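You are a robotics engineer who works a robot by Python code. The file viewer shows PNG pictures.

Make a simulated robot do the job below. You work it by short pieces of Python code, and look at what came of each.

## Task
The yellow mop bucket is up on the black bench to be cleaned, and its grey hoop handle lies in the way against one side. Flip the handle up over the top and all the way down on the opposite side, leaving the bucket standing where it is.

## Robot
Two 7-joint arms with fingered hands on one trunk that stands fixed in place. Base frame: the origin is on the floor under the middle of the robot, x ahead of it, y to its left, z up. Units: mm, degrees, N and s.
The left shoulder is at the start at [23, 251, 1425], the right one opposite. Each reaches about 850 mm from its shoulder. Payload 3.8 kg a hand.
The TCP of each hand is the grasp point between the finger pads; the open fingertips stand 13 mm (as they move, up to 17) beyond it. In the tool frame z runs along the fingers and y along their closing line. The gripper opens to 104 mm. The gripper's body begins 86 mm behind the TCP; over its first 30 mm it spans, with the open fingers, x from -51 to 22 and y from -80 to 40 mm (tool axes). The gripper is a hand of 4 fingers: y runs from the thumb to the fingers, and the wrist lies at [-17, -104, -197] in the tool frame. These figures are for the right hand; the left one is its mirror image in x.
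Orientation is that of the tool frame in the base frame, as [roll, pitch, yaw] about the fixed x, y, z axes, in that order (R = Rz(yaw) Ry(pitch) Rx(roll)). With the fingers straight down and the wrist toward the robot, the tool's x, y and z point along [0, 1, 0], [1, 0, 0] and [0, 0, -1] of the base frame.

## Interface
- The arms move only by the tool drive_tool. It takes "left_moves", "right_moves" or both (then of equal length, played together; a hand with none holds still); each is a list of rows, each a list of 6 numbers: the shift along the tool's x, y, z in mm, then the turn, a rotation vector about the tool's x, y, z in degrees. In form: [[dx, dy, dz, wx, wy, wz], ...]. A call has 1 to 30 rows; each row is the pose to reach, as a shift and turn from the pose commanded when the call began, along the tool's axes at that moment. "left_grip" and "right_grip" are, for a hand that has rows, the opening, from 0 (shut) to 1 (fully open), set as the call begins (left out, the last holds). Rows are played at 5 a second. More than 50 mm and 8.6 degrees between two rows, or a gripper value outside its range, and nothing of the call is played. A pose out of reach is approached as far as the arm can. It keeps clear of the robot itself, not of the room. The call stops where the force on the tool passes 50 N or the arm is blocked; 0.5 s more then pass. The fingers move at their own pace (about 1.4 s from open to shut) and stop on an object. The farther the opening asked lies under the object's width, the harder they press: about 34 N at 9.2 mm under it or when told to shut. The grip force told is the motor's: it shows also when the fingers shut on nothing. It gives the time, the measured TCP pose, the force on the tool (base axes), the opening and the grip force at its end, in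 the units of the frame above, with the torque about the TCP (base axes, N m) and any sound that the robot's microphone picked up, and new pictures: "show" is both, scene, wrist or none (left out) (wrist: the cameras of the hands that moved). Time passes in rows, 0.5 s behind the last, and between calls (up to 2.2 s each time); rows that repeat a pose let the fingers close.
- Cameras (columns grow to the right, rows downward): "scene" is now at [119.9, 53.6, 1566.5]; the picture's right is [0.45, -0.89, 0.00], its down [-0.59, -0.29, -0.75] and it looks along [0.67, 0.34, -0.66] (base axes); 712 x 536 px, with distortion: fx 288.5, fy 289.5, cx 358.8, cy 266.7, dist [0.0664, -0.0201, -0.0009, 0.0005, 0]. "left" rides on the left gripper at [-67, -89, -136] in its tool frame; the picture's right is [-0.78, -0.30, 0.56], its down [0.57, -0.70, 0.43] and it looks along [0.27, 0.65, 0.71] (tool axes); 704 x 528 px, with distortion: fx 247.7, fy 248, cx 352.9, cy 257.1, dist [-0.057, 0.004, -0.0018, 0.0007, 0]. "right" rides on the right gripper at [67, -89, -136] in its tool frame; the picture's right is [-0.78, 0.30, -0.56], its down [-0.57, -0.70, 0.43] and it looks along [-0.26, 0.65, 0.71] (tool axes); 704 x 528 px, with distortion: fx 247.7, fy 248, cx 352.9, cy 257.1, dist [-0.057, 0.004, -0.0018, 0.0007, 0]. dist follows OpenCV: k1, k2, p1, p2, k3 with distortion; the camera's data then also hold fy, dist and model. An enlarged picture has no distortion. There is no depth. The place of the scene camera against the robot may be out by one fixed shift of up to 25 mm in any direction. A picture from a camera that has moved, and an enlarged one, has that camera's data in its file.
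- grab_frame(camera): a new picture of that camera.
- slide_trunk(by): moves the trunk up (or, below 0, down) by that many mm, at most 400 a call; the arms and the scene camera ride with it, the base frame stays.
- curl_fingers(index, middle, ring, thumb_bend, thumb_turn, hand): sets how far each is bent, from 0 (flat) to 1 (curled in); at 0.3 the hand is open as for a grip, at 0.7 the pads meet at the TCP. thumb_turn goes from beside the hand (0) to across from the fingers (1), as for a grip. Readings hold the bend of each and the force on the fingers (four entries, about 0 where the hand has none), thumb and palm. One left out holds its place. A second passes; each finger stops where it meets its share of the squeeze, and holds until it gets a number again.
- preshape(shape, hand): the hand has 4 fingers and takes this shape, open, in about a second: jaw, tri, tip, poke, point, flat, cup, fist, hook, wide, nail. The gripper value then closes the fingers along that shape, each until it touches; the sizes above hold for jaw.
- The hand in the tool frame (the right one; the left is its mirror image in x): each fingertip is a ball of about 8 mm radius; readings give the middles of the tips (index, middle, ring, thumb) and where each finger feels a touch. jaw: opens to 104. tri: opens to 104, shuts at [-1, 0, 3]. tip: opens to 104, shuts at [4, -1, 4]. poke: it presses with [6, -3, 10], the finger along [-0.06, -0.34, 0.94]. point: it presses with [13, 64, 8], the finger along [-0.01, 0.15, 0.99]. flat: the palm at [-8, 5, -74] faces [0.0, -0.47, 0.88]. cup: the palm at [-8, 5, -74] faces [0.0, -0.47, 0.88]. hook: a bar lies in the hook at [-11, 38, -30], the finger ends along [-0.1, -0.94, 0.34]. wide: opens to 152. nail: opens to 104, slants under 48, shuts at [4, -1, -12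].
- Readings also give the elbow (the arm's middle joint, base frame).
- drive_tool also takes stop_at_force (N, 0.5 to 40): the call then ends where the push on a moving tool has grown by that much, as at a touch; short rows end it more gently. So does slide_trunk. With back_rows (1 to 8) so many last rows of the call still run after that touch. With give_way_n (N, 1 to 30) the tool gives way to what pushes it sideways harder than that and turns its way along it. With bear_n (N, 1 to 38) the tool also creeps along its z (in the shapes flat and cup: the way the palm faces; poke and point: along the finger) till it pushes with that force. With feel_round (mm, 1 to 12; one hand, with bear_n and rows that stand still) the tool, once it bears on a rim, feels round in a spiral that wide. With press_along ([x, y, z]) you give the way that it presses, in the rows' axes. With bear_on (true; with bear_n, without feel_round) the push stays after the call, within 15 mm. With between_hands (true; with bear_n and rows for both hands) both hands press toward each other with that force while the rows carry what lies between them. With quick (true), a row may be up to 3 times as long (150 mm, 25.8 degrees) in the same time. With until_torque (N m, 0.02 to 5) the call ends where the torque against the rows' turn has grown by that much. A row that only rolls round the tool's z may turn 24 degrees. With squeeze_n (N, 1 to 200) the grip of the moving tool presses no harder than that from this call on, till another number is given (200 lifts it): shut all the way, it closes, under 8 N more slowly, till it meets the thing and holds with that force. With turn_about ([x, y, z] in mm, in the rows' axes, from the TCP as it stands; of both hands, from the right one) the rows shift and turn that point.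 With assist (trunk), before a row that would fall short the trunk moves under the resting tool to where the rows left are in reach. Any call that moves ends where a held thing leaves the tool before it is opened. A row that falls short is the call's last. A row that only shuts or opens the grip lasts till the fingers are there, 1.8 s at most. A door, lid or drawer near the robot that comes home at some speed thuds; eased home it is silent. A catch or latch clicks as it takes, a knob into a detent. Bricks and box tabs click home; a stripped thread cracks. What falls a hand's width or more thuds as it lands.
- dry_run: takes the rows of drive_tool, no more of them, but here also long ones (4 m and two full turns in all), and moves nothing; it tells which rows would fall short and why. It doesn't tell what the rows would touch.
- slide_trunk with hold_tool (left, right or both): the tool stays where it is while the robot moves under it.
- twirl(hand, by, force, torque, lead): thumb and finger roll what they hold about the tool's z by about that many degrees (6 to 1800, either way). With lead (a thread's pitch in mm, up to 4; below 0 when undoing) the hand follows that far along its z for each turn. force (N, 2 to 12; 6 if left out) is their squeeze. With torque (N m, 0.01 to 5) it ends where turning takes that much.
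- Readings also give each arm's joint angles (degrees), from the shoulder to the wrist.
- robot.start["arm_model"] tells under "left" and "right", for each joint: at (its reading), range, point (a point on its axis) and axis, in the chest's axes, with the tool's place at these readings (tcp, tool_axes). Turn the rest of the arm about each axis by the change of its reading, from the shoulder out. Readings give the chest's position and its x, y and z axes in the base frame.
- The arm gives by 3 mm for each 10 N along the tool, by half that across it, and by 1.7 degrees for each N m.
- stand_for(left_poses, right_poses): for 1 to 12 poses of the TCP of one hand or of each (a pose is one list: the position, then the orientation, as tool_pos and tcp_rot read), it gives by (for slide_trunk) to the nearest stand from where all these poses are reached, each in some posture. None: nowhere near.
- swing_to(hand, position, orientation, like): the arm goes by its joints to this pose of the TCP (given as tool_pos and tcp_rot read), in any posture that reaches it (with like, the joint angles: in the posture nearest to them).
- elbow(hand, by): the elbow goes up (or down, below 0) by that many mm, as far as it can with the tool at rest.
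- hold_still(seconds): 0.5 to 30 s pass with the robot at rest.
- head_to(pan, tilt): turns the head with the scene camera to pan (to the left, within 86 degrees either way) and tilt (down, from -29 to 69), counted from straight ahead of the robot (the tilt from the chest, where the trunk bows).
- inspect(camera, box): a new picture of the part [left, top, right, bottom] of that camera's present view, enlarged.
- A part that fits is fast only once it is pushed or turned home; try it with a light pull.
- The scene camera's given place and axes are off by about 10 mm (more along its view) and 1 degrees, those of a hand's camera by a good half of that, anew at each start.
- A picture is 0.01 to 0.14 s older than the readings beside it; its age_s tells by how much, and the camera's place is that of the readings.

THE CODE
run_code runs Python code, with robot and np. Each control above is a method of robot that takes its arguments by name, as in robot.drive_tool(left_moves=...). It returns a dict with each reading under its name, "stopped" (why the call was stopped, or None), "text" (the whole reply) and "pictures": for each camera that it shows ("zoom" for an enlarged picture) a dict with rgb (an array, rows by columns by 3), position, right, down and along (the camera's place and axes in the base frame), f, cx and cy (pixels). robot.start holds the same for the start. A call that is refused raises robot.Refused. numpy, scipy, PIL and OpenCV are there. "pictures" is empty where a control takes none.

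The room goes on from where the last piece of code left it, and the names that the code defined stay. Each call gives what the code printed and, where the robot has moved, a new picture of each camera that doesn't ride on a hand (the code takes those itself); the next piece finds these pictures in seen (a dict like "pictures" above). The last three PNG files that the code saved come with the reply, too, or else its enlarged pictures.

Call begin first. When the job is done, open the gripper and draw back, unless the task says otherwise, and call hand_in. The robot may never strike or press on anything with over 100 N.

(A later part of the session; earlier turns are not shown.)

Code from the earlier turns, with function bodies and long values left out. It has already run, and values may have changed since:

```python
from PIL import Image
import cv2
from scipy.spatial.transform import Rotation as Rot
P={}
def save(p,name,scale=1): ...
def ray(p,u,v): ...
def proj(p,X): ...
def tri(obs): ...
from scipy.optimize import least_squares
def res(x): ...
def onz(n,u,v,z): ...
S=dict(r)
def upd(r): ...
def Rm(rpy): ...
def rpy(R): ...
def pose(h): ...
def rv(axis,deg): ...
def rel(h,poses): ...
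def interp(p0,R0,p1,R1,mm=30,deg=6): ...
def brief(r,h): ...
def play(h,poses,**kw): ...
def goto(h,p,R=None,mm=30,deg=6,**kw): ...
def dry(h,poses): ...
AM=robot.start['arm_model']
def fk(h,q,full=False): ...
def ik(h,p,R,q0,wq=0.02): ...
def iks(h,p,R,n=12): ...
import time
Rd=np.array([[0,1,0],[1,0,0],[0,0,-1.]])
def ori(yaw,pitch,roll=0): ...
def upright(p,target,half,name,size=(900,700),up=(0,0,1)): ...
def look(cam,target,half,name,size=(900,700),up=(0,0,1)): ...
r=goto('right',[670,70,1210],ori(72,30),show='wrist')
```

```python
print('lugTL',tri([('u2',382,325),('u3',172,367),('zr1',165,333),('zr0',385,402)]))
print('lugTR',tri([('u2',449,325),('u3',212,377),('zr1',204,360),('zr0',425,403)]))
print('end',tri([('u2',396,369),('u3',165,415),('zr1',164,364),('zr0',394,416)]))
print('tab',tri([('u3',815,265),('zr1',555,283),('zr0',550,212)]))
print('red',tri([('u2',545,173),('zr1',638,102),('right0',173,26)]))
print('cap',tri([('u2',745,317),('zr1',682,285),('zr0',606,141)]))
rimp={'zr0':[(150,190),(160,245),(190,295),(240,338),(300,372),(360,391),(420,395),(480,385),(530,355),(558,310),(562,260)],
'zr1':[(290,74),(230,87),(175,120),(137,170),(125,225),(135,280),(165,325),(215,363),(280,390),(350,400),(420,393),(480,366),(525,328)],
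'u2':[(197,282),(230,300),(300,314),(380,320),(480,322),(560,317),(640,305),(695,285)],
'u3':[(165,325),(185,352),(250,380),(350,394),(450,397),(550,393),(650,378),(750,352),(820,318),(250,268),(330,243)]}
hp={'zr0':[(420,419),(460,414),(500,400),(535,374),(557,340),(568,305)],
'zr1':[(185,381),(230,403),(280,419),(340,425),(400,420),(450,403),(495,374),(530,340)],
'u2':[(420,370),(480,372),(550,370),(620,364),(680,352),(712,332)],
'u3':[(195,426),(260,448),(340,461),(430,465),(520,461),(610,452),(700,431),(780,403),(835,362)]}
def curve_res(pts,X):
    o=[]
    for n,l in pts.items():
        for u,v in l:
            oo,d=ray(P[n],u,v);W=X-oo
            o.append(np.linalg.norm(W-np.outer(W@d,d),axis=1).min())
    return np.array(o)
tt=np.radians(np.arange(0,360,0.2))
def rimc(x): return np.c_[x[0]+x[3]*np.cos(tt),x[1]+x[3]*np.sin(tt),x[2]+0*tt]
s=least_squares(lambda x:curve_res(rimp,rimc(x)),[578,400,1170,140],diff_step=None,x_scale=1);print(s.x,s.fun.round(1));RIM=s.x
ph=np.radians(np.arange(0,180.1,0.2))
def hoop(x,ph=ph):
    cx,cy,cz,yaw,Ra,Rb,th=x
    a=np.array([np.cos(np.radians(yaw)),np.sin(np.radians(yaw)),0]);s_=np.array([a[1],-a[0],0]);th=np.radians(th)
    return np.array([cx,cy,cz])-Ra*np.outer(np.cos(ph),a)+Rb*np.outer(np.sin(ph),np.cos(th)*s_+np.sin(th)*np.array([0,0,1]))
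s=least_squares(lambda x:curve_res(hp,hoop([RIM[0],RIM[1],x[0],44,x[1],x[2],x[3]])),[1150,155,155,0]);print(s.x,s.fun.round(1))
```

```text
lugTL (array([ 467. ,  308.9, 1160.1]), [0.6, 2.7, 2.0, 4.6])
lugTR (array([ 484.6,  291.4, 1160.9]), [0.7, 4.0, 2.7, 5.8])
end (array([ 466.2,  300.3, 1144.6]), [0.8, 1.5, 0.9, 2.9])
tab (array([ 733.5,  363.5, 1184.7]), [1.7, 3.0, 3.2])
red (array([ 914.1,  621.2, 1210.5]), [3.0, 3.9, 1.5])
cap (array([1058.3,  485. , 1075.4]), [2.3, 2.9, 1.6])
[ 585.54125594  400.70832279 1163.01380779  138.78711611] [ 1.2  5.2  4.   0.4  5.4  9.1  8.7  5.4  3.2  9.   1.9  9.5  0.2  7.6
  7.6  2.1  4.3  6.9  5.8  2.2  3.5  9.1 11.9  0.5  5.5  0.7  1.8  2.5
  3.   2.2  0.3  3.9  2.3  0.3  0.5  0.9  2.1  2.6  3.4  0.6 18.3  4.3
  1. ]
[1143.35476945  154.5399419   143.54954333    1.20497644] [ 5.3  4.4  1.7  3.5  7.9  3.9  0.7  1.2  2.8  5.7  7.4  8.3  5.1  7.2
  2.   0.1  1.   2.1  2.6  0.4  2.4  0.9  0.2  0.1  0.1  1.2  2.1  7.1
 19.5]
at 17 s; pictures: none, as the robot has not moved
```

```python
def ell(cx,cy,cz,yaw,Ra,Rb):
    return hoop([cx,cy,cz,yaw,Ra,Rb,0],tt)
def corr(p,w,t=(0,0,0)):
    B=np.stack([p['right'],p['down'],p['along']],1);B2=B@Rot.from_rotvec(np.radians(w)).as_matrix()
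    q=dict(p);q['right'],q['down'],q['along']=B2.T;q['position']=p['position']+B@np.array(t);return q
def fall(x):
    cx,cy,zr,yaw,Ra,Rb,zh,Ha,Hb,th=x[:10]
    return np.r_[curve_res(rimp,ell(cx,cy,zr,yaw,Ra,Rb)),curve_res(hp,hoop([cx,cy,zh,yaw,Ha,Hb,th])),hoop([cx,cy,zh,yaw,Ha,Hb,th])[0]-[469,297,1144.6]]
s=least_squares(fall,[585,400,1163,44,150,130,1144,165,145,0]);print(s.x.round(1),s.fun.round(1));X=s.x
def overlay(n,curves,out):
    im=P[n]['rgb'].copy()
    for c,col in curves:
        for u,v in proj(P[n],c):
            if abs(u)<5000 and abs(v)<5000: cv2.circle(im,(int(round(u)),int(round(v))),1,col,-1)
    Image.fromarray(im).save(out+'.png')
for n in['zr1','u3','zl0']:
    overlay(n,[(ell(*X[:6])[::10],(255,0,0)),(hoop([X[0],X[1],X[6],X[3],X[7],X[8],X[9]])[::10],(0,0,255))],'o_'+n)
```

```text
[ 614.6  429.4 1162.1   42.5  186.7  136.7 1145.5  198.2  144.8   -2.4] [ 1.   2.   2.9  1.9  2.5  3.1  2.4  2.8  2.2  1.6  1.8  1.   0.1  0.6
  1.4  1.6  0.4  0.1  0.5  0.6  0.7  0.5  2.8  3.3  3.4  1.2  0.1  0.3
  1.1  1.   0.6  0.6  4.2  5.5  2.7  1.8  1.   0.2  0.2  0.5  1.5  0.9
  1.4  3.9  3.6  3.1  1.7  0.2  2.   1.1  2.1  1.9  2.1  1.2  1.5  2.3
  0.1  0.1  0.2  0.2  0.7  1.6  2.   2.7  1.5  0.9  0.8  0.8  0.1  0.3
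  0.5  0.1 -0.5 -1.5  0.9]
at 17 s; pictures: o_zr1.png, o_u3.png, o_zl0.png
```

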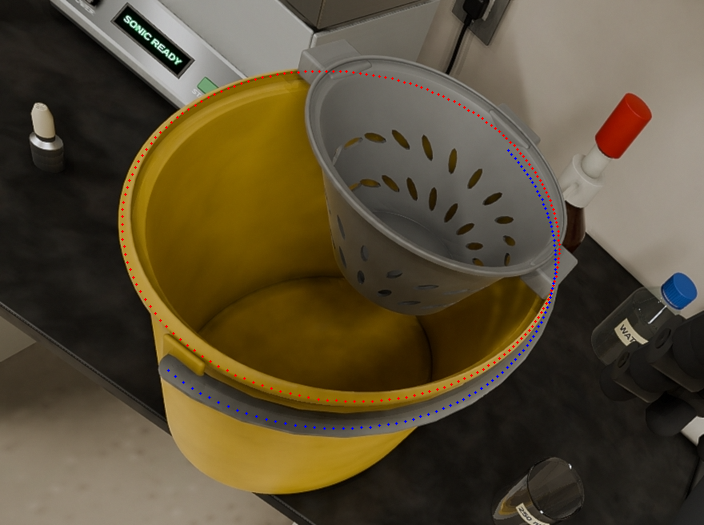

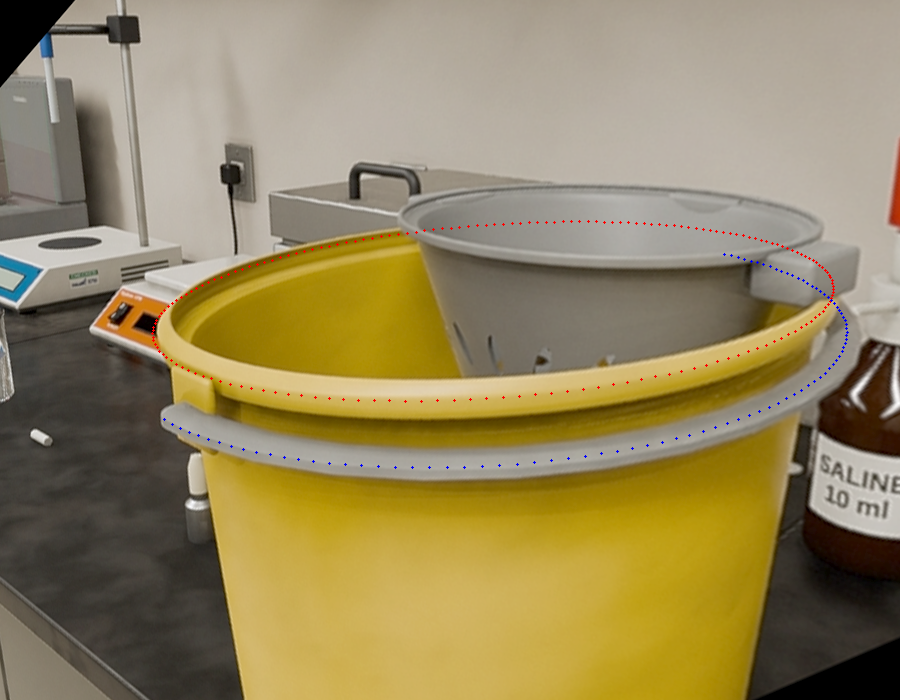

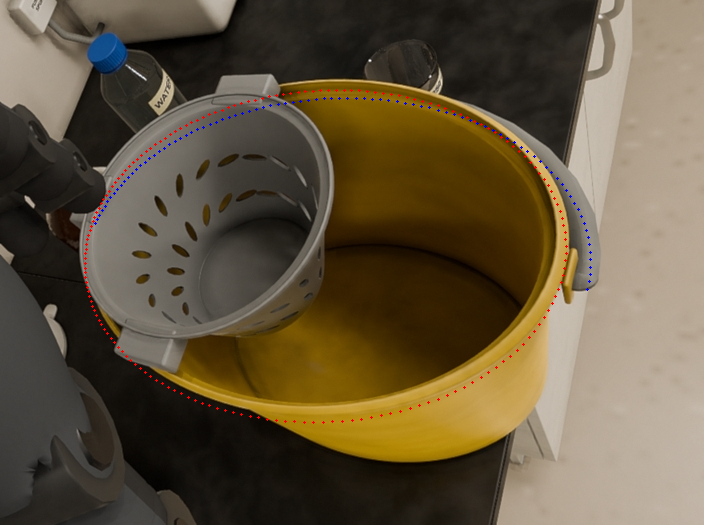

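```python
C=np.array([X[0],X[1],X[6]]);yaw=X[3]
A=np.array([np.cos(np.radians(yaw)),np.sin(np.radians(yaw)),0]);Sd=np.array([A[1],-A[0],0]);Z=np.array([0,0,1.])
def arcpose(th,phi,gam,sgn,roll_th=None,Ha=198,Hb=145,out=0):
    t=np.radians(th);e=np.cos(t)*Sd+np.sin(t)*Z
    f=np.radians(phi);nn=np.array([-np.cos(f)/Ha,np.sin(f)/Hb]);nn/=np.linalg.norm(nn)
    p=C+(-Ha*np.cos(f)+out*nn[0])*A+(Hb*np.sin(f)+out*nn[1])*e
    t=np.radians(th if roll_th is None else roll_th);e=np.cos(t)*Sd+np.sin(t)*Z;n=-np.sin(t)*Sd+np.cos(t)*Z
    g=np.radians(gam);z=np.cos(g)*A-np.sin(g)*e;y=sgn*n
    return p,np.stack([np.cross(y,z),y,z],1)
def ikm(h,p,R,q0):
    rg=np.array(AM[h]['range']);mid=rg.mean(1);hw=(rg[:,1]-rg[:,0])/2
    q0=np.clip(q0,rg[:,0]+1.1,rg[:,1]-1.1)
    def f(q):
        pp,RR=fk(h,q)
        return np.r_[pp-p,200*Rot.from_matrix(R.T@RR).as_rotvec(),0.01*(q-q0),0.8*((q-mid)/hw)**5]
    s=least_squares(f,q0,bounds=(rg[:,0]+1,rg[:,1]-1),max_nfev=40)
    return s.x,np.linalg.norm(s.fun[:6])
for h in['left','right']:
  for sgn in[1,-1]:
    for gam in[15,35]:
        sols=iks(h,*arcpose(90,45,gam,sgn),n=6)
        done=[]
        for m,q,e in sols:
            key=np.sign(q[5])
            if key in done: continue
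            done.append(key);rows={}
            for seq in(range(90,-1,-15),range(90,181,15)):
                qq=q.copy()
                for th in seq:
                    qq,er=ikm(h,*arcpose(th,45,gam,sgn),qq);rows[th]=(qq.round().astype(int).tolist(),round(er))
            print(h,sgn,gam,'errs',[rows[t][1] for t in sorted(rows)],rows[0][0],rows[90][0],rows[180][0])
```

```text
left 1 15 errs [0, 0, 0, 0, 0, 0, 0, 0, 0, 0, 0, 0, 6] [31, -6, -27, 41, 62, 94, -70] [25, -7, -15, 97, 96, 102, -40] [1, -20, 23, 130, 163, 69, -7]
left 1 15 errs [0, 0, 0, 0, 0, 0, 0, 0, 0, 0, 0, 0, 0] [32, -5, -31, 41, -115, -95, 110] [24, -12, -11, 97, -88, -97, 139] [1, -20, 24, 131, -14, -69, 171]
left 1 35 errs [22, 11, 0, 0, 0, 0, 0, 0, 0, 0, 0, 19, 58] [47, -15, -17, 11, 63, 109, -68] [32, -14, -6, 98, 100, 107, -60] [7, -22, 25, 131, 163, 78, -23]
left 1 35 errs [22, 11, 0, 0, 0, 0, 0, 0, 0, 0, 0, 0, 0] [48, -14, -28, 11, -105, -110, 111] [32, -16, -4, 98, -82, -106, 120] [0, -11, 33, 131, 15, -77, 154]
left -1 15 errs [0, 0, 0, 0, 0, 0, 0, 0, 0, 0, 0, 0, 0] [36, -4, -26, 76, -41, -98, -108] [8, -6, 11, 133, 4, -62, -91] [-14, 12, 3, 96, 39, 52, -34]
left -1 35 errs [0, 0, 0, 0, 0, 0, 0, 0, 0, 0, 0, 0, 0] [82, 3, -114, 48, -123, 99, 129] [19, 36, -8, 130, -161, 79, 141] [-6, -7, 36, 93, -32, 51, 38]
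left -1 35 errs [0, 0, 0, 0, 0, 0, 0, 0, 0, 0, 0, 0, 0] [50, -11, -22, 48, -43, -104, -89] [22, -5, 15, 130, 6, -89, -82] [-1, -13, 44, 93, 137, -56, -134]
right 1 15 errs [49, 33, 17, 1, 0, 0, 0, 0, 15, 40, 64, 85, 101] [52, -22, -90, 16, 54, 58, 10] [86, -17, -108, 54, 28, 11, -14] [55, -22, -90, 68, 7, -50, -112]
right 1 15 errs [55, 36, 19, 2, 0, 0, 0, 0, 15, 40, 64, 85, 101] [41, -22, -33, 26, 163, -50, -155] [63, -18, -66, 54, 91, -26, -123] [55, -22, -90, 68, 7, -50, -112]
at 17 s; pictures: none, as the robot has not moved
```

```python
r=goto('right',[590,20,1230],ori(62,30))
p0,R0=pose('left')
dry('left',interp(p0,R0,[560,350,1360],ori(0,-12)))
r=goto('left',[560,350,1360],ori(0,-12),show='wrist')
save(r['pictures']['left'],'l4')
look('left',[590,350,1150],200,'u4',(900,900),up=tuple(A))
```

```text
t 18.6 stopped None pos [587.3, 20.9, 1231.5] rot [150.4, 0.0, 151.9] F [-0.2, 0.4, -0.6] w 103.9 ff [0.0, 0.0, 0.0, 0.0, 0.0, 0.0] q [103.6, 23.8, -122.0, 84.3, 25.0, 7.5, 77.3]
   ["right joints allow a turn about the tool's z of: [190.0, -70.0]"]
every row is in reach
left fingertips at the last pose, as now bent (base frame): [[616.0, 338.0, 1346.0], [617.0, 361.0, 1345.0], [617.0, 385.0, 1349.0], [500.0, 350.0, 1373.0]]
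t 21.5 stopped None pos [560.2, 350.0, 1361.5] rot [-168.3, -0.4, 90.0] F [-0.9, -1.0, 0.4] w 103.6 ff [0.1, 0.0, 0.0, 0.0, 0.0, 0.0] q [-39.8, 138.4, 38.2, 81.8, 115.8, -60.2, 24.7]
   ["left joints allow a turn about the tool's z of: [70.0, -70.0]"]
at 22 s; pictures: scene, l4.png, u4.png
```

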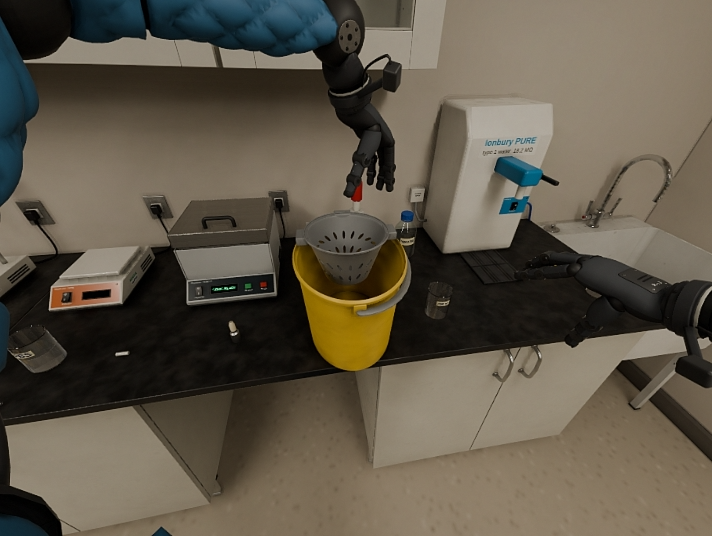

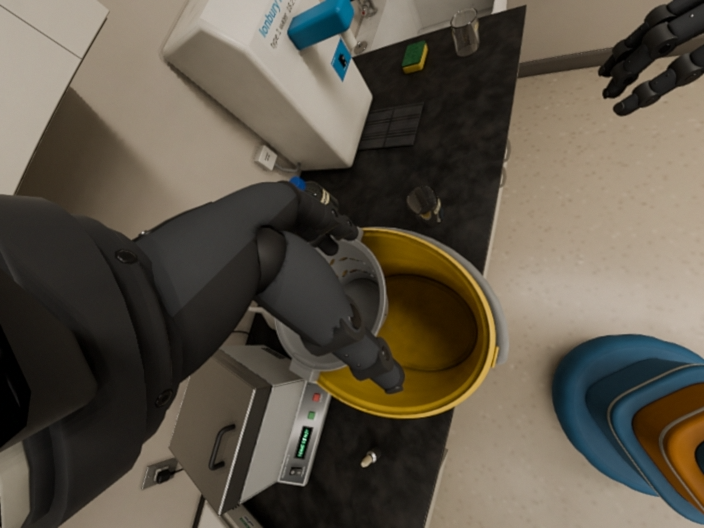

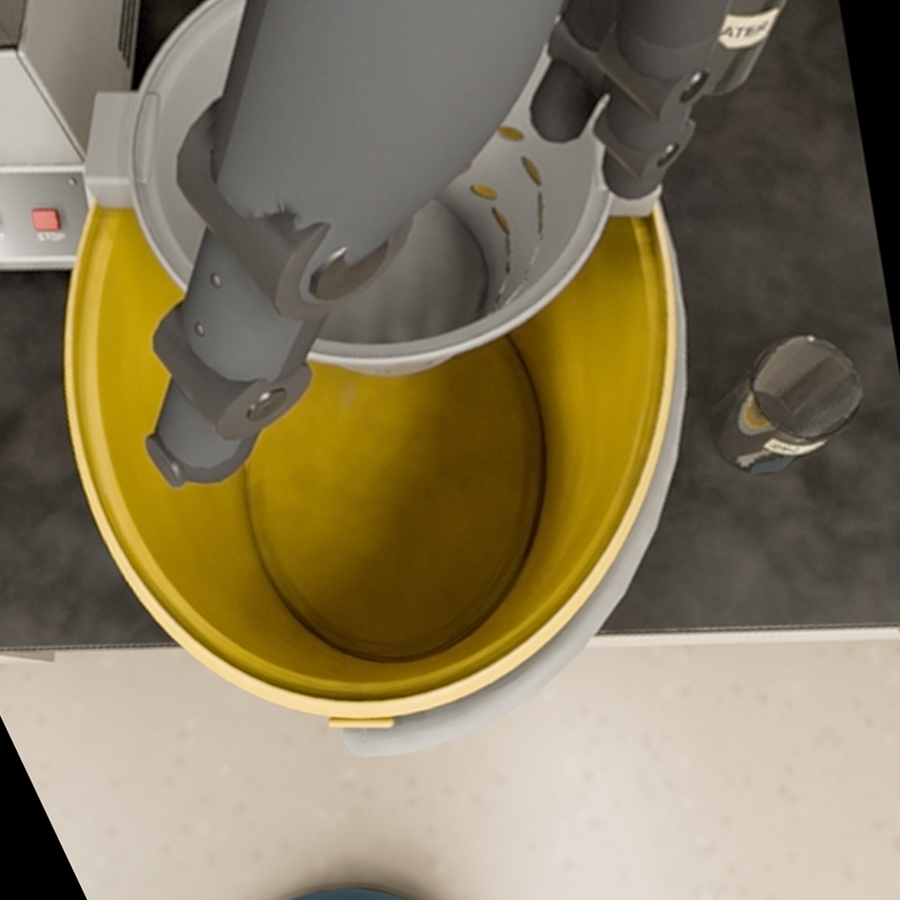

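```python
def loc(p): 
    d=np.array(p)-C;return np.array([d@A,d@Sd,d[2]]).round(1)
print('cam',loc(P['u4']['position']))
def edges(n,z,zh):
    p=P[n];img=cv2.GaussianBlur(p['rgb'],(3,3),0).astype(float)
    for phi in [10,20,30,40,50,60,70,80,90,-10,-20,-30,-40,-50,-60,-70,-80,-90]:
        f=np.radians(phi);nn=np.array([-np.cos(f)/187,np.sin(f)/137]);nn/=np.linalg.norm(nn)
        o=np.arange(-25,40,0.25)
        def samp(z):
            pts=np.array([C[0],C[1],z])+np.outer(-187*np.cos(f)+o*nn[0],A)+np.outer(137*np.sin(f)+o*nn[1],Sd)
            uv=proj(p,pts).astype(np.float32)
            return cv2.remap(img.astype(np.float32),uv[None,:,0],uv[None,:,1],cv2.INTER_LINEAR)[0]
        c=samp(z);yel=(c[:,0]-c[:,2])>45
        ro=o[yel].max()
        c=samp(zh);yel=(c[:,0]-c[:,2])>45;r2=o[yel].max()
        g=np.abs(np.gradient(c,axis=0)).sum(1)+3*np.abs(np.gradient(c[:,0]-c[:,2]));g[o<r2+3]=0;g[o>r2+22]=0
        print(phi,'rim out',ro,'handle out',o[g.argmax()] if phi>0 else None)
edges('u4',1162,1145)
print('lugTL',tri([('u4',330,720),('zl0',568,287)]),'lugTR',tri([('u4',393,721),('zl0',574,249)]))
print(loc(onz('u4',330,722,1160.5)),loc(onz('u4',393,723,1160.5)),loc([467,308.9,1160.1]),loc([484.6,291.4,1160.9]))
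overlay('u4',[(ell(*X[:6])[::10],(255,0,0)),(hoop([X[0],X[1],X[6],X[3],X[7],X[8],X[9]])[::10],(0,0,255))],'o_u4')
```

```text
cam [-183.1   31.1  366.4]
10 rim out 0.0 handle out 14.5
20 rim out 1.5 handle out 7.5
30 rim out 3.0 handle out 7.0
40 rim out 4.5 handle out 16.75
50 rim out 5.5 handle out 17.5
60 rim out 6.25 handle out 17.75
70 rim out 7.0 handle out 17.5
80 rim out 7.5 handle out 17.25
90 rim out 7.75 handle out 17.25
-10 rim out -3.0 handle out None
-20 rim out -4.0 handle out None
-30 rim out -4.5 handle out None
-40 rim out -5.0 handle out None
-50 rim out -5.5 handle out None
-60 rim out -5.5 handle out None
-70 rim out -5.75 handle out None
-80 rim out -6.0 handle out None
-90 rim out -6.0 handle out None
lugTL (array([ 472.4,  306.3, 1156.1]), [2.0, 2.0]) lugTR (array([ 489.5,  288.3, 1157.4]), [1.1, 1.1])
[-186.8   -5.4   15. ] [-187.2   19.2   15. ] [-190.2  -10.9   14.6] [-189.    13.9   15.4]
at 22 s; pictures: o_u4.png
```

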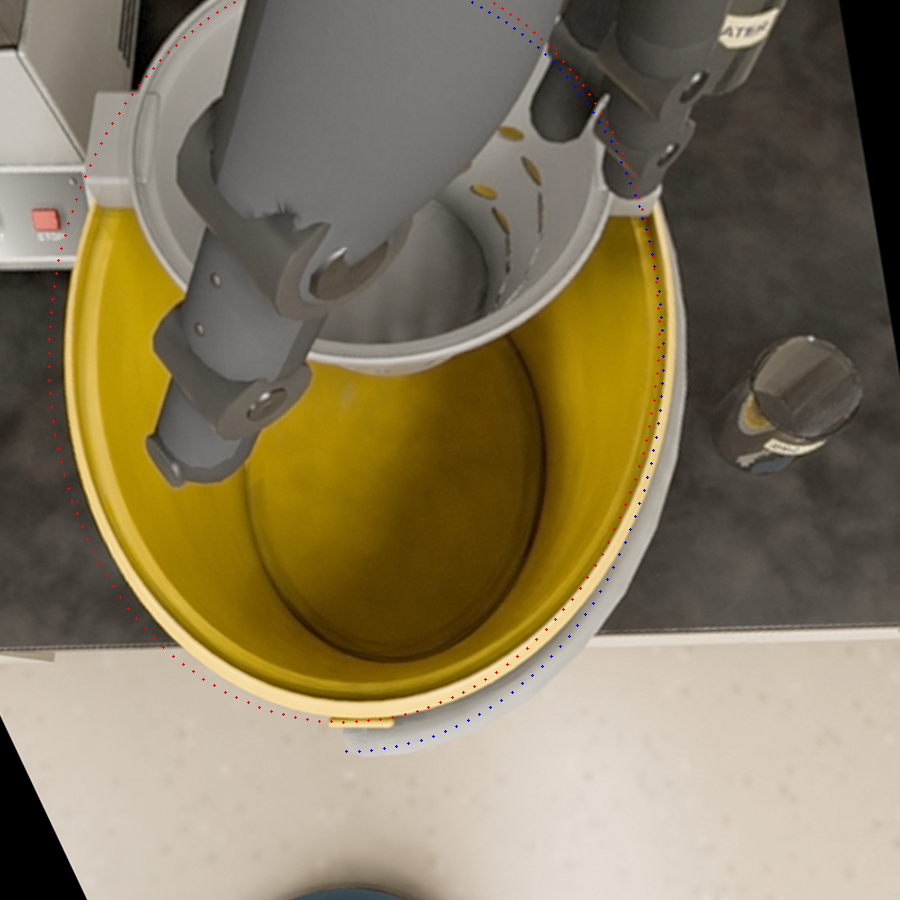

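```python
C=C+3.5*Sd-0*A
r=goto('left',[400,450,1440],ori(0,5))
r=upd(robot.preshape(shape='tip',hand='left'));print(r['left_fingertips'],r['left_bend'])
for g in [0.6,0.4,0.2,0.1]:
    r=upd(robot.drive_tool(left_moves=[[0]*6]*4,left_grip=g,show='wrist'));print(g,r['left_width'],r['left_fingertips'],r['left_bend'])
    if g==0.2:
        save(r['pictures']['left'],'l5')
        look('scene',pose('left')[0]+[0,0,50],140,'u5')
for gam in [20,30,40]:
    qq=np.array([50,-11,-22,48,-43,-104,-89.])
    for th in range(0,181,20):
        qq,er=ikm('left',*arcpose(th,40,gam,-1,roll_th=10+th*160/180,out=4),qq);print(gam,th,qq.round(),round(er),fk('left',qq,True)[2][3].round(),fk('left',qq,True)[2][5].round())
```

```text
t 23.5 stopped None pos [399.6, 449.9, 1439.7] rot [175.0, 0.3, 90.1] F [0.0, -0.9, -0.4] w 103.6 ff [0.0, 0.1, 0.0, 0.1, 0.0, 0.0] q [11.1, 97.0, 25.6, 112.8, 93.2, -81.9, 26.1]
   ["left joints allow a turn about the tool's z of: [140.0, -150.0]"]
[[-12.4, 58.2, 2.1], [10.4, -2.4, -44.5], [29.7, -7.8, -50.7], [0.3, -60.3, 1.4]] [0.32, 0.92, 0.93, 0.3, 0.98]
0.6 64.5 [[-9.8, 37.2, 4.5], [11.6, -4.3, -46.1], [30.3, -7.1, -53.6], [-0.2, -40.3, 3.5]] [0.47, 0.93, 0.95, 0.44, 0.99]
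0.4 41.3 [[-8.7, 26.3, 4.6], [11.6, -2.7, -46.7], [30.3, -7.1, -53.6], [0.3, -29.7, 2.6]] [0.55, 0.93, 0.95, 0.54, 1.0]
0.2 21.2 [[-7.9, 16.9, 4.1], [10.7, -4.1, -46.6], [30.3, -7.1, -53.6], [-0.2, -18.8, 3.1]] [0.63, 0.93, 0.95, 0.62, 1.0]
0.1 11.5 [[-8.0, 11.9, 4.3], [10.7, -4.1, -46.6], [30.3, -7.1, -53.6], [-0.3, -14.2, 2.1]] [0.66, 0.93, 0.95, 0.65, 1.0]
20 0 [  35.   -6.  -24.   82.  -41. -100. -102.] 0 [ 225.  207. 1164.] [ 479.   84. 1263.]
20 20 [ 32.  -5. -19.  96. -35. -97. -98.] 0 [ 213.  215. 1154.] [ 449.  117. 1309.]
20 40 [ 28.  -2. -15. 110. -26. -94. -93.] 0 [ 198.  231. 1142.] [ 410.  159. 1340.]
20 60 [ 23.   1.  -9. 123. -16. -88. -86.] 0 [ 173.  254. 1127.] [ 366.  207. 1350.]
20 80 [ 15.   5.  -2. 132.  -4. -78. -77.] 0 [ 130.  278. 1110.] [ 322.  256. 1338.]
20 100 [  3.   7.   8. 137.   8. -60. -69.] 0 [  69.  294. 1096.] [ 282.  299. 1306.]
20 120 [ -9.   8.  15. 136.  20. -37. -63.] 0 [1.000e+00 3.010e+02 1.095e+03] [ 251.  333. 1256.]
20 140 [-19.  11.  16. 129.  31.  -9. -57.] 0 [ -52.  319. 1107.] [ 232.  354. 1194.]
20 160 [-22.  15.  11. 118.  34.  18. -46.] 0 [ -70.  337. 1117.] [ 228.  358. 1125.]
20 180 [-19.  14.   5. 104.  34.  40. -34.] 0 [ -55.  331. 1111.] [ 239.  346. 1057.]
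30 0 [  40.   -9.  -21.   71.  -43. -103.  -95.] 0 [ 248.  189. 1188.] [ 512.   74. 1268.]
30 20 [  37.   -8.  -16.   89.  -38. -102.  -94.] 0 [ 235.  196. 1175.] [ 480.  109. 1323.]
30 40 [  33.   -6.  -12.  104.  -29. -101.  -90.] 0 [ 221.  210. 1161.] [ 437.  155. 1361.]
30 60 [ 29.  -3.  -6. 119. -16. -97. -84.] 0 [ 201.  233. 1144.] [ 388.  209. 1377.]
30 80 [ 21.   2.   2. 130.  -2. -90. -76.] 0 [ 165.  263. 1123.] [ 337.  264. 1368.]
30 100 [ 10.   5.  12. 136.  14. -75. -69.] 0 [ 106.  284. 1103.] [ 291.  314. 1336.]
30 120 [ -3.   5.  21. 137.  32. -53. -67.] 0 [  32.  291. 1093.] [ 254.  355. 1283.]
30 140 [-16.  10.  23. 130.  56. -24. -73.] 0 [ -40.  316. 1104.] [ 230.  381. 1215.]
30 160 [-26.  29.   8. 119.  50.  19. -47.] 0 [ -75.  411. 1151.] [ 222.  389. 1139.]
30 180 [-22.  29.  -1. 104.  45.  44. -31.] 0 [ -56.  406. 1141.] [ 232.  379. 1062.]
40 0 [  47.  -11.  -18.   59.  -43. -106.  -86.] 0 [ 272.  177. 1219.] [ 546.   69. 1272.]
40 20 [  43.  -11.  -13.   80.  -39. -106.  -88.] 0 [ 257.  184. 1199.] [ 512.  106. 1336.]
40 40 [  39.  -10.   -7.   98.  -31. -106.  -87.] 0 [ 243.  193. 1183.] [ 466.  157. 1380.]
40 60 [  35.   -7.   -2.  114.  -18. -105.  -83.] 0 [ 227.  213. 1165.] [ 412.  215. 1400.]
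40 80 [  28.   -0.    5.  126.    0. -100.  -75.] 0 [ 198.  250. 1141.] [ 356.  276. 1394.]
40 100 [ 17.   4.  16. 134.  19. -88. -67.] 0 [ 144.  281. 1115.] [ 305.  332. 1362.]
40 120 [  5.   4.  28. 135.  39. -69. -67.] 0 [  72.  284. 1096.] [ 262.  378. 1306.]
40 140 [ -7.   1.  34. 129.  65. -48. -79.] 0 [   8.  275. 1092.] [ 234.  409. 1234.]
40 160 [  -9.   -5.   38.  118.   99.  -43. -105.] 0 [  -9.  242. 1092.] [ 223.  421. 1151.]
40 180 [  -6.  -10.   42.  102.  126.  -52. -125.] 0 [  10.  213. 1093.] [ 230.  414. 1067.]
at 32 s; pictures: scene, l5.png, u5.png
```

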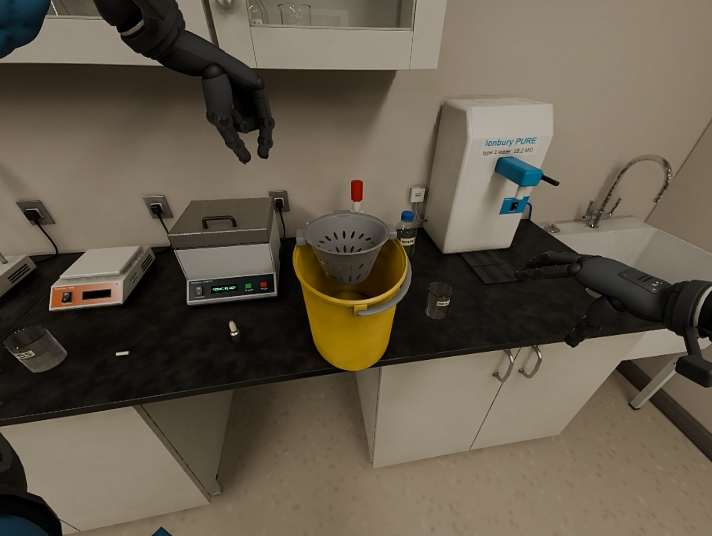

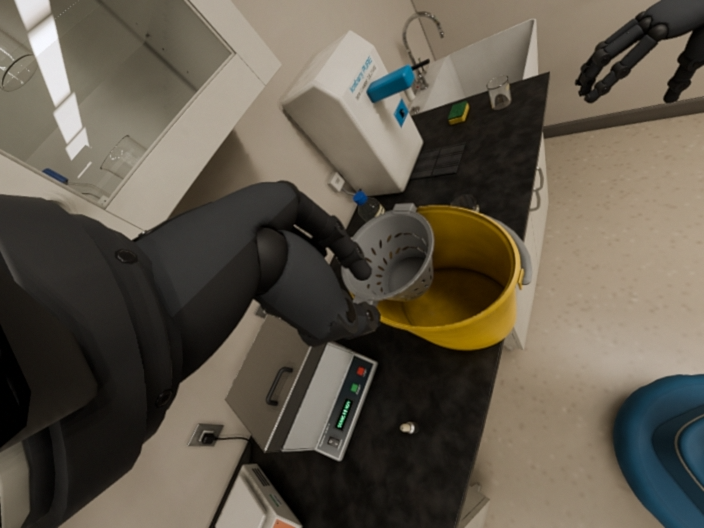

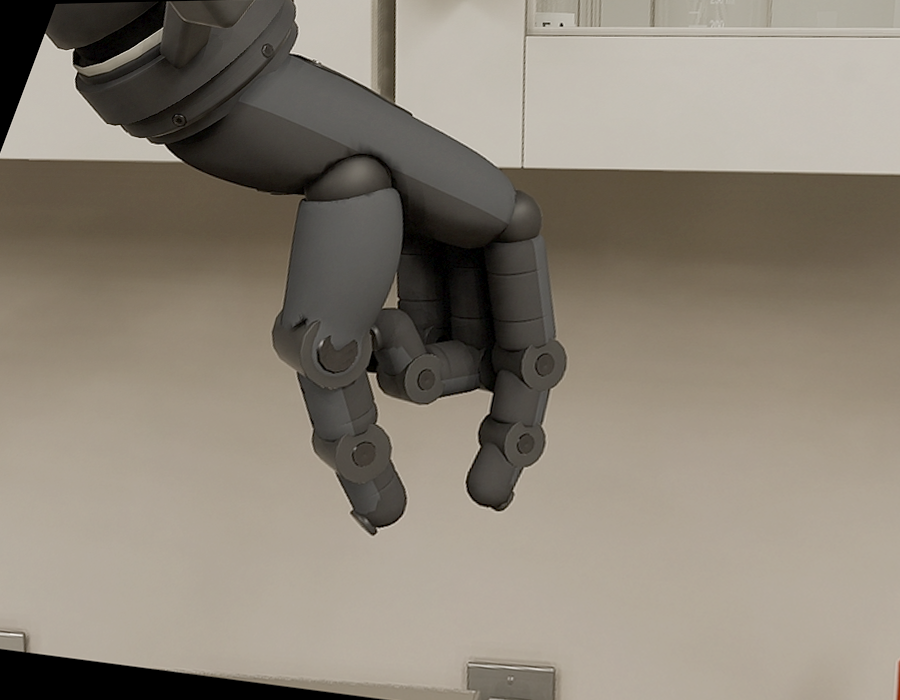

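```python
def simswing(h,q1):
    q0=np.array(S[h+'_joint angles'])
    for t in np.linspace(0,1,7):
        p,R,pts=fk(h,q0+(np.array(q1)-q0)*t,True);print(round(t,2),p.round(),'cab',round(945-p@[.715,.7,0]),'elbow',pts[3].round(),'wrist',pts[5].round())
_,Rt=arcpose(90,40,25,-1,roll_th=100)
pt=np.array([520,420,1400.])
q1,e=ikm('left',pt,Rt,np.array([10,5,12,136,14,-75,-69.]));print(q1.round(),e)
simswing('left',q1)
```

```text
[ 36.  25.  16. 127.  29. -89. -63.] 0.0025036591498578476
0.0 [ 394.  449. 1441.] cab 349 elbow [  41.  569. 1471.] wrist [ 273.  466. 1628.]
0.17 [ 410.  472. 1416.] cab 322 elbow [  54.  573. 1406.] wrist [ 272.  483. 1591.]
0.33 [ 430.  483. 1394.] cab 299 elbow [  76.  562. 1345.] wrist [ 275.  486. 1555.]
0.5 [ 455.  481. 1380.] cab 283 elbow [ 106.  538. 1291.] wrist [ 284.  477. 1523.]
0.67 [ 480.  468. 1376.] cab 274 elbow [ 141.  501. 1246.] wrist [ 294.  456. 1499.]
0.83 [ 503.  447. 1383.] cab 272 elbow [ 179.  453. 1215.] wrist [ 305.  428. 1484.]
1.0 [ 520.  420. 1400.] cab 279 elbow [ 214.  396. 1196.] wrist [ 313.  393. 1479.]
at 32 s; pictures: none, as the robot has not moved
```

```python
r=upd(robot.swing_to(hand='left',position=list(pt),orientation=list(rpy(Rt)),like=list(q1)));brief(r,'left')
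for gam in [25,35]:
    ps=[arcpose(70,40,gam,-1,roll_th=70,out=90),arcpose(35,40,gam,-1,roll_th=40,out=80),arcpose(0,40,gam,-1,roll_th=5,out=60)]
    ps+=[arcpose(th,40,gam,-1,roll_th=5+th*170/180,out=4) for th in range(0,181,10)]
    ps+=[arcpose(180,40,gam,-1,roll_th=175,out=50)]
    dry('left',ps)
```

```text
t 34.1 stopped None pos [519.7, 419.2, 1399.1] rot [156.6, -63.3, 63.5] F [0.3, 1.0, 0.1] w 11.4 ff [0.0, 0.0, 0.0, 0.1, 0.1, 0.0] q [-15.0, 99.2, 24.6, 128.3, 32.3, -44.1, 8.0]
left hand would fall short: row 2, 3, 4, 5, 6, 7, 8, 9, 19, 20, 21, 22, 23 (row 2: joint 1, 2 at its end (1 is at the shoulder); short by 56.0 mm and 17.0 degrees; another posture of the arm reaches the last pose; with assist the robot looks for a place from which the rows are in reach)
left fingertips at the last pose, as now bent (base frame): [[398.0, 392.0, 1158.0], [344.0, 396.0, 1146.0], [330.0, 412.0, 1145.0], [393.0, 401.0, 1133.0]]
left hand would fall short: row 2, 3, 4, 5, 6, 7, 8, 9, 20, 21, 22, 23 (row 2: joint 1, 2 at its end (1 is at the shoulder); short by 55.0 mm and 17.0 degrees; another posture of the arm reaches the last pose; with assist the robot looks for a place from which the rows are in reach)
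left fingertips at the last pose, as now bent (base frame): [[397.0, 391.0, 1158.0], [344.0, 404.0, 1147.0], [333.0, 422.0, 1145.0], [393.0, 401.0, 1133.0]]
at 34 s; pictures: scene
```

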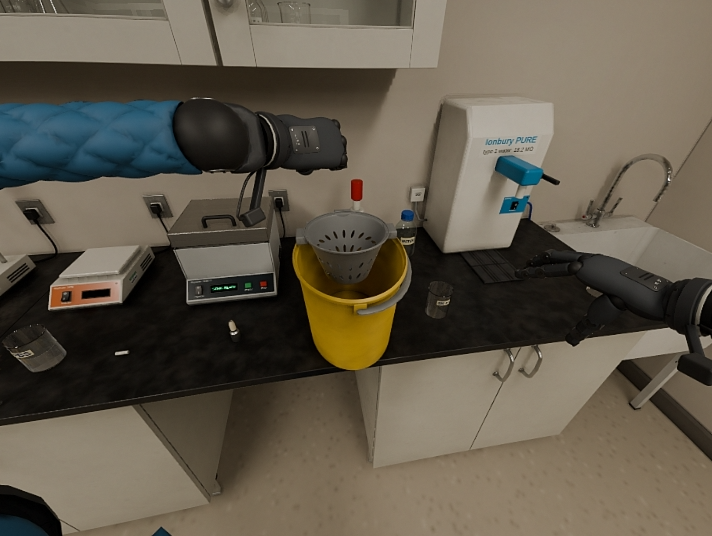

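```python
print(S['left_elbow'])
r=upd(robot.elbow(hand='left',by=-250));brief(r,'left');print(S['left_elbow'])
for gam in [25,35]:
    ps=[arcpose(70,40,gam,-1,roll_th=70,out=90),arcpose(35,40,gam,-1,roll_th=40,out=80),arcpose(0,40,gam,-1,roll_th=5,out=60)]
    ps+=[arcpose(th,40,gam,-1,roll_th=5+th*170/180,out=4) for th in range(0,181,10)]
    ps+=[arcpose(180,40,gam,-1,roll_th=175,out=50)]
    dry('left',ps)
```

```text
[68.7, 566.6, 1464.1]
t 36.0 stopped None pos [519.6, 421.3, 1401.1] rot [157.1, -63.1, 63.2] F [0.5, -0.3, 0.5] w 11.4 ff [0.0, 0.1, 0.0, 0.1, 0.0, 0.0] q [-49.0, 94.7, 62.7, 128.1, 36.4, -48.0, -0.4]
   ['left hand out of reach, approached as far as the arm can: row 1']
[74.2, 569.5, 1433.4]
left hand would fall short: row 2, 3, 4, 5, 6, 7, 8, 9, 19, 20, 21, 22, 23 (row 2: joint 1, 2 at its end (1 is at the shoulder); short by 57.0 mm and 18.0 degrees; another posture of the arm reaches the last pose; with assist the robot looks for a place from which the rows are in reach)
left fingertips at the last pose, as now bent (base frame): [[399.0, 391.0, 1156.0], [345.0, 395.0, 1143.0], [332.0, 411.0, 1142.0], [395.0, 400.0, 1130.0]]
left hand would fall short: row 2, 3, 4, 5, 6, 7, 8, 9, 20, 21, 22, 23 (row 2: joint 1, 2 at its end (1 is at the shoulder); short by 56.0 mm and 17.0 degrees; another posture of the arm reaches the last pose; with assist the robot looks for a place from which the rows are in reach)
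left fingertips at the last pose, as now bent (base frame): [[398.0, 390.0, 1156.0], [345.0, 403.0, 1144.0], [335.0, 421.0, 1142.0], [395.0, 399.0, 1130.0]]
at 36 s; pictures: scene
```

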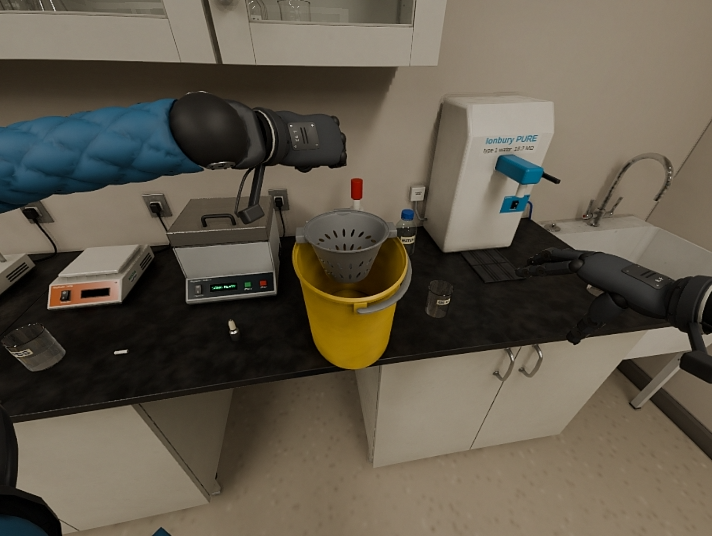

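```python
def pl(p,R): return [float(v) for v in np.r_[p,rpy(R)]]
t=time.time()
r=robot.stand_for(left_poses=[pl(*arcpose(0,40,25,1,out=4))]);print(r, time.time()-t)
for sgn in[1,-1]:
    for gam in[15,30]:
        o=[]
        for th in[0,30,60,90,120,150,180]:
            r=robot.stand_for(left_poses=[pl(*arcpose(th,38,gam,sgn,roll_th=10+th*160/180,out=4))]);o.append(r.get('by'))
        print(sgn,gam,o,time.time()-t)
```

```text
{'stopped': None, 'text': 'by: -200.0', 'by': -200.0, 'pictures': {}} 0.13303303718566895
1 15 [-200.0, -200.0, -100.0, 0.0, 0.0, 0.0, 0.0] 1.1907470226287842
1 30 [-300.0, -300.0, -100.0, 0.0, 0.0, 0.0, 0.0] 1.9762907028198242
-1 15 [0.0, 0.0, 0.0, 0.0, 0.0, 0.0, 0.0] 3.0009849071502686
-1 30 [-200.0, 0.0, 0.0, 0.0, 0.0, 0.0, 0.0] 3.911248207092285
at 36 s; pictures: scene
```

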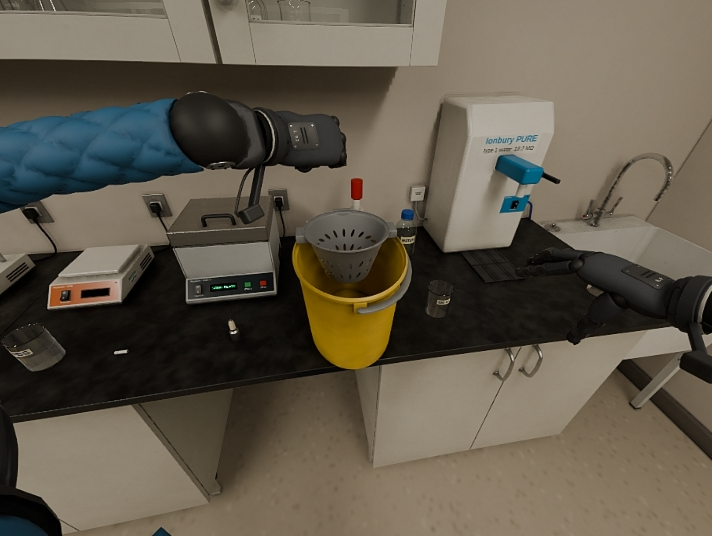

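```python
def camclear(h,q):
    p,R,pts=fk(h,q,True);c=p+R@np.array([-67 if h=='left' else 67,-89,-136.])
    a,b=pts[3],pts[5];t=np.clip((c-a)@(b-a)/((b-a)@(b-a)),0,1);return np.linalg.norm(c-a-t*(b-a))
def scan(h,p,R,seed,q3s):
    rg=np.array(AM[h]['range']);q=np.array(seed,float)
    for q3 in q3s:
        def f(q):
            pp,RR=fk(h,q);return np.r_[pp-p,200*Rot.from_matrix(R.T@RR).as_rotvec(),q[2]-q3]
        s=least_squares(f,np.clip(q,rg[:,0]+1.1,rg[:,1]-1.1),bounds=(rg[:,0]+1,rg[:,1]-1),max_nfev=40);q=s.x
        print(q.round(),round(np.linalg.norm(s.fun),1),'cam',round(camclear(h,q)),'elbow',fk(h,q,True)[2][3].round())
print('now',camclear('left',S['left_joint angles']),'refused one',camclear('left',q1))
for th,seed in[(0,[36,-4,-26,76,-41,-98,-108]),(60,[23,1,-9,123,-16,-88,-86]),(120,[-9,8,15,136,20,-37,-63])]:
    print(th);scan('left',*arcpose(th,38,15,-1,roll_th=10+th*160/180,out=4),seed,range(-10,-131,-20))
```

```text
now 104.46681232115515 refused one 67.59465543910774
0
[  27.  -17.  -10.   89.  -55.  -88. -117.] 0.0 cam 84 elbow [ 187.  151. 1148.]
[  34.    1.  -30.   89.  -34. -102. -102.] 0.0 cam 60 elbow [ 221.  239. 1153.]
[  44.   14.  -50.   89.  -12. -109.  -85.] 0.0 cam 39 elbow [ 259.  303. 1192.]
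[  58.   21.  -70.   89.    9. -109.  -68.] 0.0 cam 36 elbow [ 291.  338. 1248.]
[  72.   23.  -90.   89.   27. -105.  -54.] 0.0 cam 50 elbow [ 316.  349. 1309.]
[  86.   21. -110.   89.   43.  -97.  -42.] 0.0 cam 68 elbow [ 334.  338. 1373.]
[  99.   14. -130.   89.   58.  -85.  -32.] 0.0 cam 85 elbow [ 343.  303. 1436.]
60
[ 19.   2. -10. 125. -16. -84. -87.] 0.0 cam 76 elbow [ 155.  258. 1113.]
[ 29.  29. -30. 125.  -5. -89. -58.] 0.0 cam 71 elbow [ 185.  392. 1167.]
[ 44.  43. -50. 125.   4. -89. -38.] 0.0 cam 83 elbow [ 210.  453. 1239.]
[ 60.  50. -70. 125.  10. -88. -24.] 0.0 cam 92 elbow [ 228.  477. 1302.]
[ 77.  52. -90. 125.  14. -85. -12.] 0.0 cam 99 elbow [ 242.  484. 1358.]
[  95.   50. -110.  125.   18.  -82.   -1.] 0.0 cam 104 elbow [ 254.  477. 1415.]
[ 111.   43. -130.  125.   22.  -77.   12.] 0.0 cam 104 elbow [ 266.  453. 1479.]
120
[-12.  49. -10. 136. -38. -43.  16.] 0.0 cam 104 elbow [   7.  490. 1193.]
[  1.  67. -30. 136. -45. -56.  36.] 0.0 cam 104 elbow [  50.  540. 1269.]
[ 17.  74. -50. 136. -46. -63.  44.] 0.0 cam 104 elbow [  75.  552. 1307.]
[ 35.  76. -70. 136. -46. -67.  48.] 0.0 cam 104 elbow [  91.  556. 1330.]
[ 53.  77. -90. 136. -45. -70.  52.] 0.0 cam 104 elbow [ 105.  557. 1348.]
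[  72.   76. -110.  136.  -45.  -73.   55.] 0.0 cam 104 elbow [ 119.  556. 1366.]
[  90.   74. -130.  136.  -44.  -77.   59.] 0.0 cam 104 elbow [ 137.  552. 1388.]
at 36 s; pictures: none, as the robot has not moved
```

```python
_,Rt=arcpose(70,38,15,-1,roll_th=75)
pt=np.array([540,330,1370.])
scan('left',pt,Rt,[95,50,-110,125,18,-82,-1],[-70,-90,-110])
q1,e=ikm('left',pt,Rt,np.array([90,60,-90,125,18,-70,-1.]));print(q1.round(),e)
simswing('left',q1)
```

```text
[ 83.  61. -70. 128.  29. -80. -21.] 0.0 cam 97 elbow [ 203.  519. 1395.]
[100.  63. -90. 128.  31. -76. -13.] 0.0 cam 101 elbow [ 196.  523. 1437.]
[ 117.   61. -110.  128.   32.  -71.   -6.] 0.0 cam 104 elbow [ 189.  519. 1480.]
[ 98.  63. -88. 128.  31. -76. -14.] 0.001273729714673371
0.0 [ 516.  418. 1403.] cab 284 elbow [  73.  569. 1433.] wrist [ 309.  390. 1481.]
0.17 [ 498.  468. 1383.] cab 261 elbow [  52.  572. 1413.] wrist [ 299.  414. 1469.]
0.33 [ 491.  481. 1353.] cab 257 elbow [  53.  571. 1382.] wrist [ 300.  418. 1450.]
0.5 [ 501.  455. 1330.] cab 268 elbow [  79.  565. 1358.] wrist [ 314.  397. 1437.]
0.67 [ 519.  406. 1325.] cab 290 elbow [ 121.  553. 1354.] wrist [ 332.  357. 1436.]
0.83 [ 533.  356. 1339.] cab 314 elbow [ 166.  539. 1380.] wrist [ 344.  308. 1446.]
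1.0 [ 540.  330. 1370.] cab 328 elbow [ 196.  523. 1433.] wrist [ 347.  266. 1462.]
at 36 s; pictures: none, as the robot has not moved
```

```python
r=upd(robot.swing_to(hand='left',position=list(pt),orientation=list(rpy(Rt)),like=list(q1)));brief(r,'left')
for gam in [15,22]:
    ps=[arcpose(60,38,gam,-1,roll_th=60,out=90),arcpose(30,38,gam,-1,roll_th=35,out=70),arcpose(0,38,gam,-1,roll_th=5,out=45)]
    ps+=[arcpose(th,38,gam,-1,roll_th=5+th*170/180,out=4) for th in range(0,181,10)]
    ps+=[arcpose(180,38,gam,-1,roll_th=175,out=50)]
    dry('left',ps)
```

```text
t 41.8 stopped None pos [539.1, 330.0, 1371.0] rot [-133.8, -68.9, -1.6] F [0.3, -0.1, 0.4] w 11.4 ff [0.1, 0.0, 0.1, 0.1, 0.0, 0.0] q [-47.0, 122.7, 52.9, 128.5, 34.5, -67.3, 2.1]
left hand would fall short: row 2, 3, 4, 5, 6, 7, 8, 9, 18, 19, 20, 21, 22, 23 (row 2: joint 1, 2 at its end (1 is at the shoulder); short by 71.0 mm and 23.0 degrees; another posture of the arm reaches the last pose; with assist the robot looks for a place from which the rows are in reach)
left fingertips at the last pose, as now bent (base frame): [[401.0, 385.0, 1156.0], [347.0, 380.0, 1142.0], [331.0, 393.0, 1141.0], [395.0, 393.0, 1130.0]]
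left hand would fall short: row 2, 3, 4, 5, 6, 7, 8, 9, 19, 20, 21, 22, 23 (row 2: joint 1, 2 at its end (1 is at the shoulder); short by 70.0 mm and 23.0 degrees; another posture of the arm reaches the last pose; with assist the robot looks for a place from which the rows are in reach)
left fingertips at the last pose, as now bent (base frame): [[400.0, 384.0, 1156.0], [346.0, 385.0, 1143.0], [331.0, 401.0, 1142.0], [395.0, 393.0, 1130.0]]
at 42 s; pictures: scene
```

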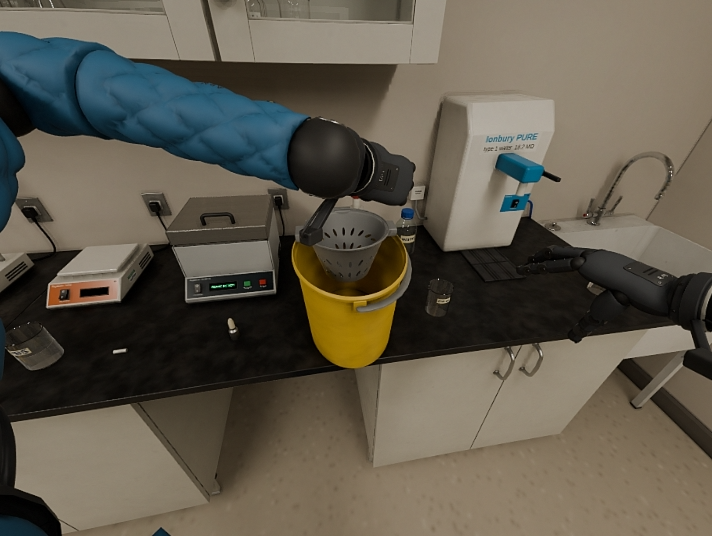

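```python
for pt,ro in [([520,190,1290.],45),([500,200,1310.],50),([480,160,1280.],40)]:
    pt=np.array(pt)
    _,Rt=arcpose(40,38,15,-1,roll_th=ro)
    q1,e=ikm('left',pt,Rt,np.array([100,35,-110,115,35,-80,-10.]));print(loc(pt),q1.round(),e,camclear('left',q1))
    simswing('left',q1)
    print(ikm('left',pt,Rt,np.array(S['left_joint angles'])))
```

```text
[-231.5  109.1  144.5] [ 111.   26. -111.  116.   50.  -93.   -9.] 0.0019052941150393696 95.63629843022396
0.0 [ 536.  328. 1373.] cab 332 elbow [ 181.  508. 1522.] wrist [ 343.  264. 1465.]
0.17 [ 477.  506. 1362.] cab 250 elbow [  88.  555. 1492.] wrist [ 327.  377. 1466.]
0.33 [ 431.  552. 1276.] cab 251 elbow [  55.  572. 1409.] wrist [ 317.  429. 1422.]
0.5 [ 450.  468. 1195.] cab 295 elbow [ 100.  556. 1332.] wrist [ 346.  392. 1377.]
0.67 [ 489.  325. 1183.] cab 368 elbow [ 195.  511. 1316.] wrist [ 383.  285. 1375.]
0.83 [ 506.  214. 1220.] cab 433 elbow [ 284.  444. 1380.] wrist [ 384.  163. 1400.]
1.0 [ 520.  190. 1290.] cab 440 elbow [ 313.  365. 1499.] wrist [ 365.   84. 1411.]
(array([-65.        , 146.        ,  67.07128471, 122.5610872 ,
        49.80058617, -84.8510383 , -10.28814993]), np.float64(32.19524982293697))
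[-239.4   88.2  164.5] [ 114.   30. -110.  123.   50.  -94.   -4.] 0.0021674462341653698 97.89886375703115
0.0 [ 536.  328. 1373.] cab 332 elbow [ 181.  508. 1522.] wrist [ 343.  264. 1465.]
0.17 [ 477.  497. 1368.] cab 257 elbow [  89.  554. 1496.] wrist [ 323.  370. 1469.]
0.33 [ 431.  540. 1291.] cab 258 elbow [  54.  572. 1417.] wrist [ 310.  418. 1432.]
0.5 [ 448.  462. 1220.] cab 302 elbow [  96.  560. 1343.] wrist [ 332.  384. 1395.]
0.67 [ 482.  326. 1212.] cab 372 elbow [ 188.  520. 1329.] wrist [ 363.  286. 1396.]
0.83 [ 493.  221. 1247.] cab 438 elbow [ 273.  459. 1393.] wrist [ 360.  174. 1419.]
1.0 [ 500.  200. 1310.] cab 447 elbow [ 299.  386. 1512.] wrist [ 338.  102. 1428.]
(array([-65.        , 146.        ,  69.84648063, 125.91848897,
        49.02928454, -90.86177966,  -5.58370615]), np.float64(14.44775655345625))
[-281.2  104.1  134.5] [ 114.   17. -114.  118.   58.  -96.   -2.] 0.00253263044072049 97.35209252913367
0.0 [ 536.  328. 1373.] cab 332 elbow [ 181.  508. 1522.] wrist [ 343.  264. 1465.]
0.17 [ 470.  507. 1351.] cab 254 elbow [  85.  558. 1486.] wrist [ 324.  380. 1463.]
0.33 [ 426.  533. 1253.] cab 268 elbow [  56.  572. 1394.] wrist [ 316.  424. 1414.]
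0.5 [ 446.  420. 1178.] cab 332 elbow [ 114.  548. 1315.] wrist [ 348.  371. 1372.]
0.67 [ 471.  260. 1178.] cab 426 elbow [ 220.  491. 1310.] wrist [ 378.  247. 1380.]
0.83 [ 468.  158. 1214.] cab 499 elbow [ 306.  411. 1391.] wrist [ 361.  117. 1405.]
1.0 [ 480.  160. 1280.] cab 490 elbow [ 319.  321. 1521.] wrist [ 333.   46. 1403.]
(array([-65.        , 146.        ,  69.56950053, 128.92837131,
        53.87071428, -87.46618353,  -9.96840107]), np.float64(54.21954670440846))
at 42 s; pictures: none, as the robot has not moved
```

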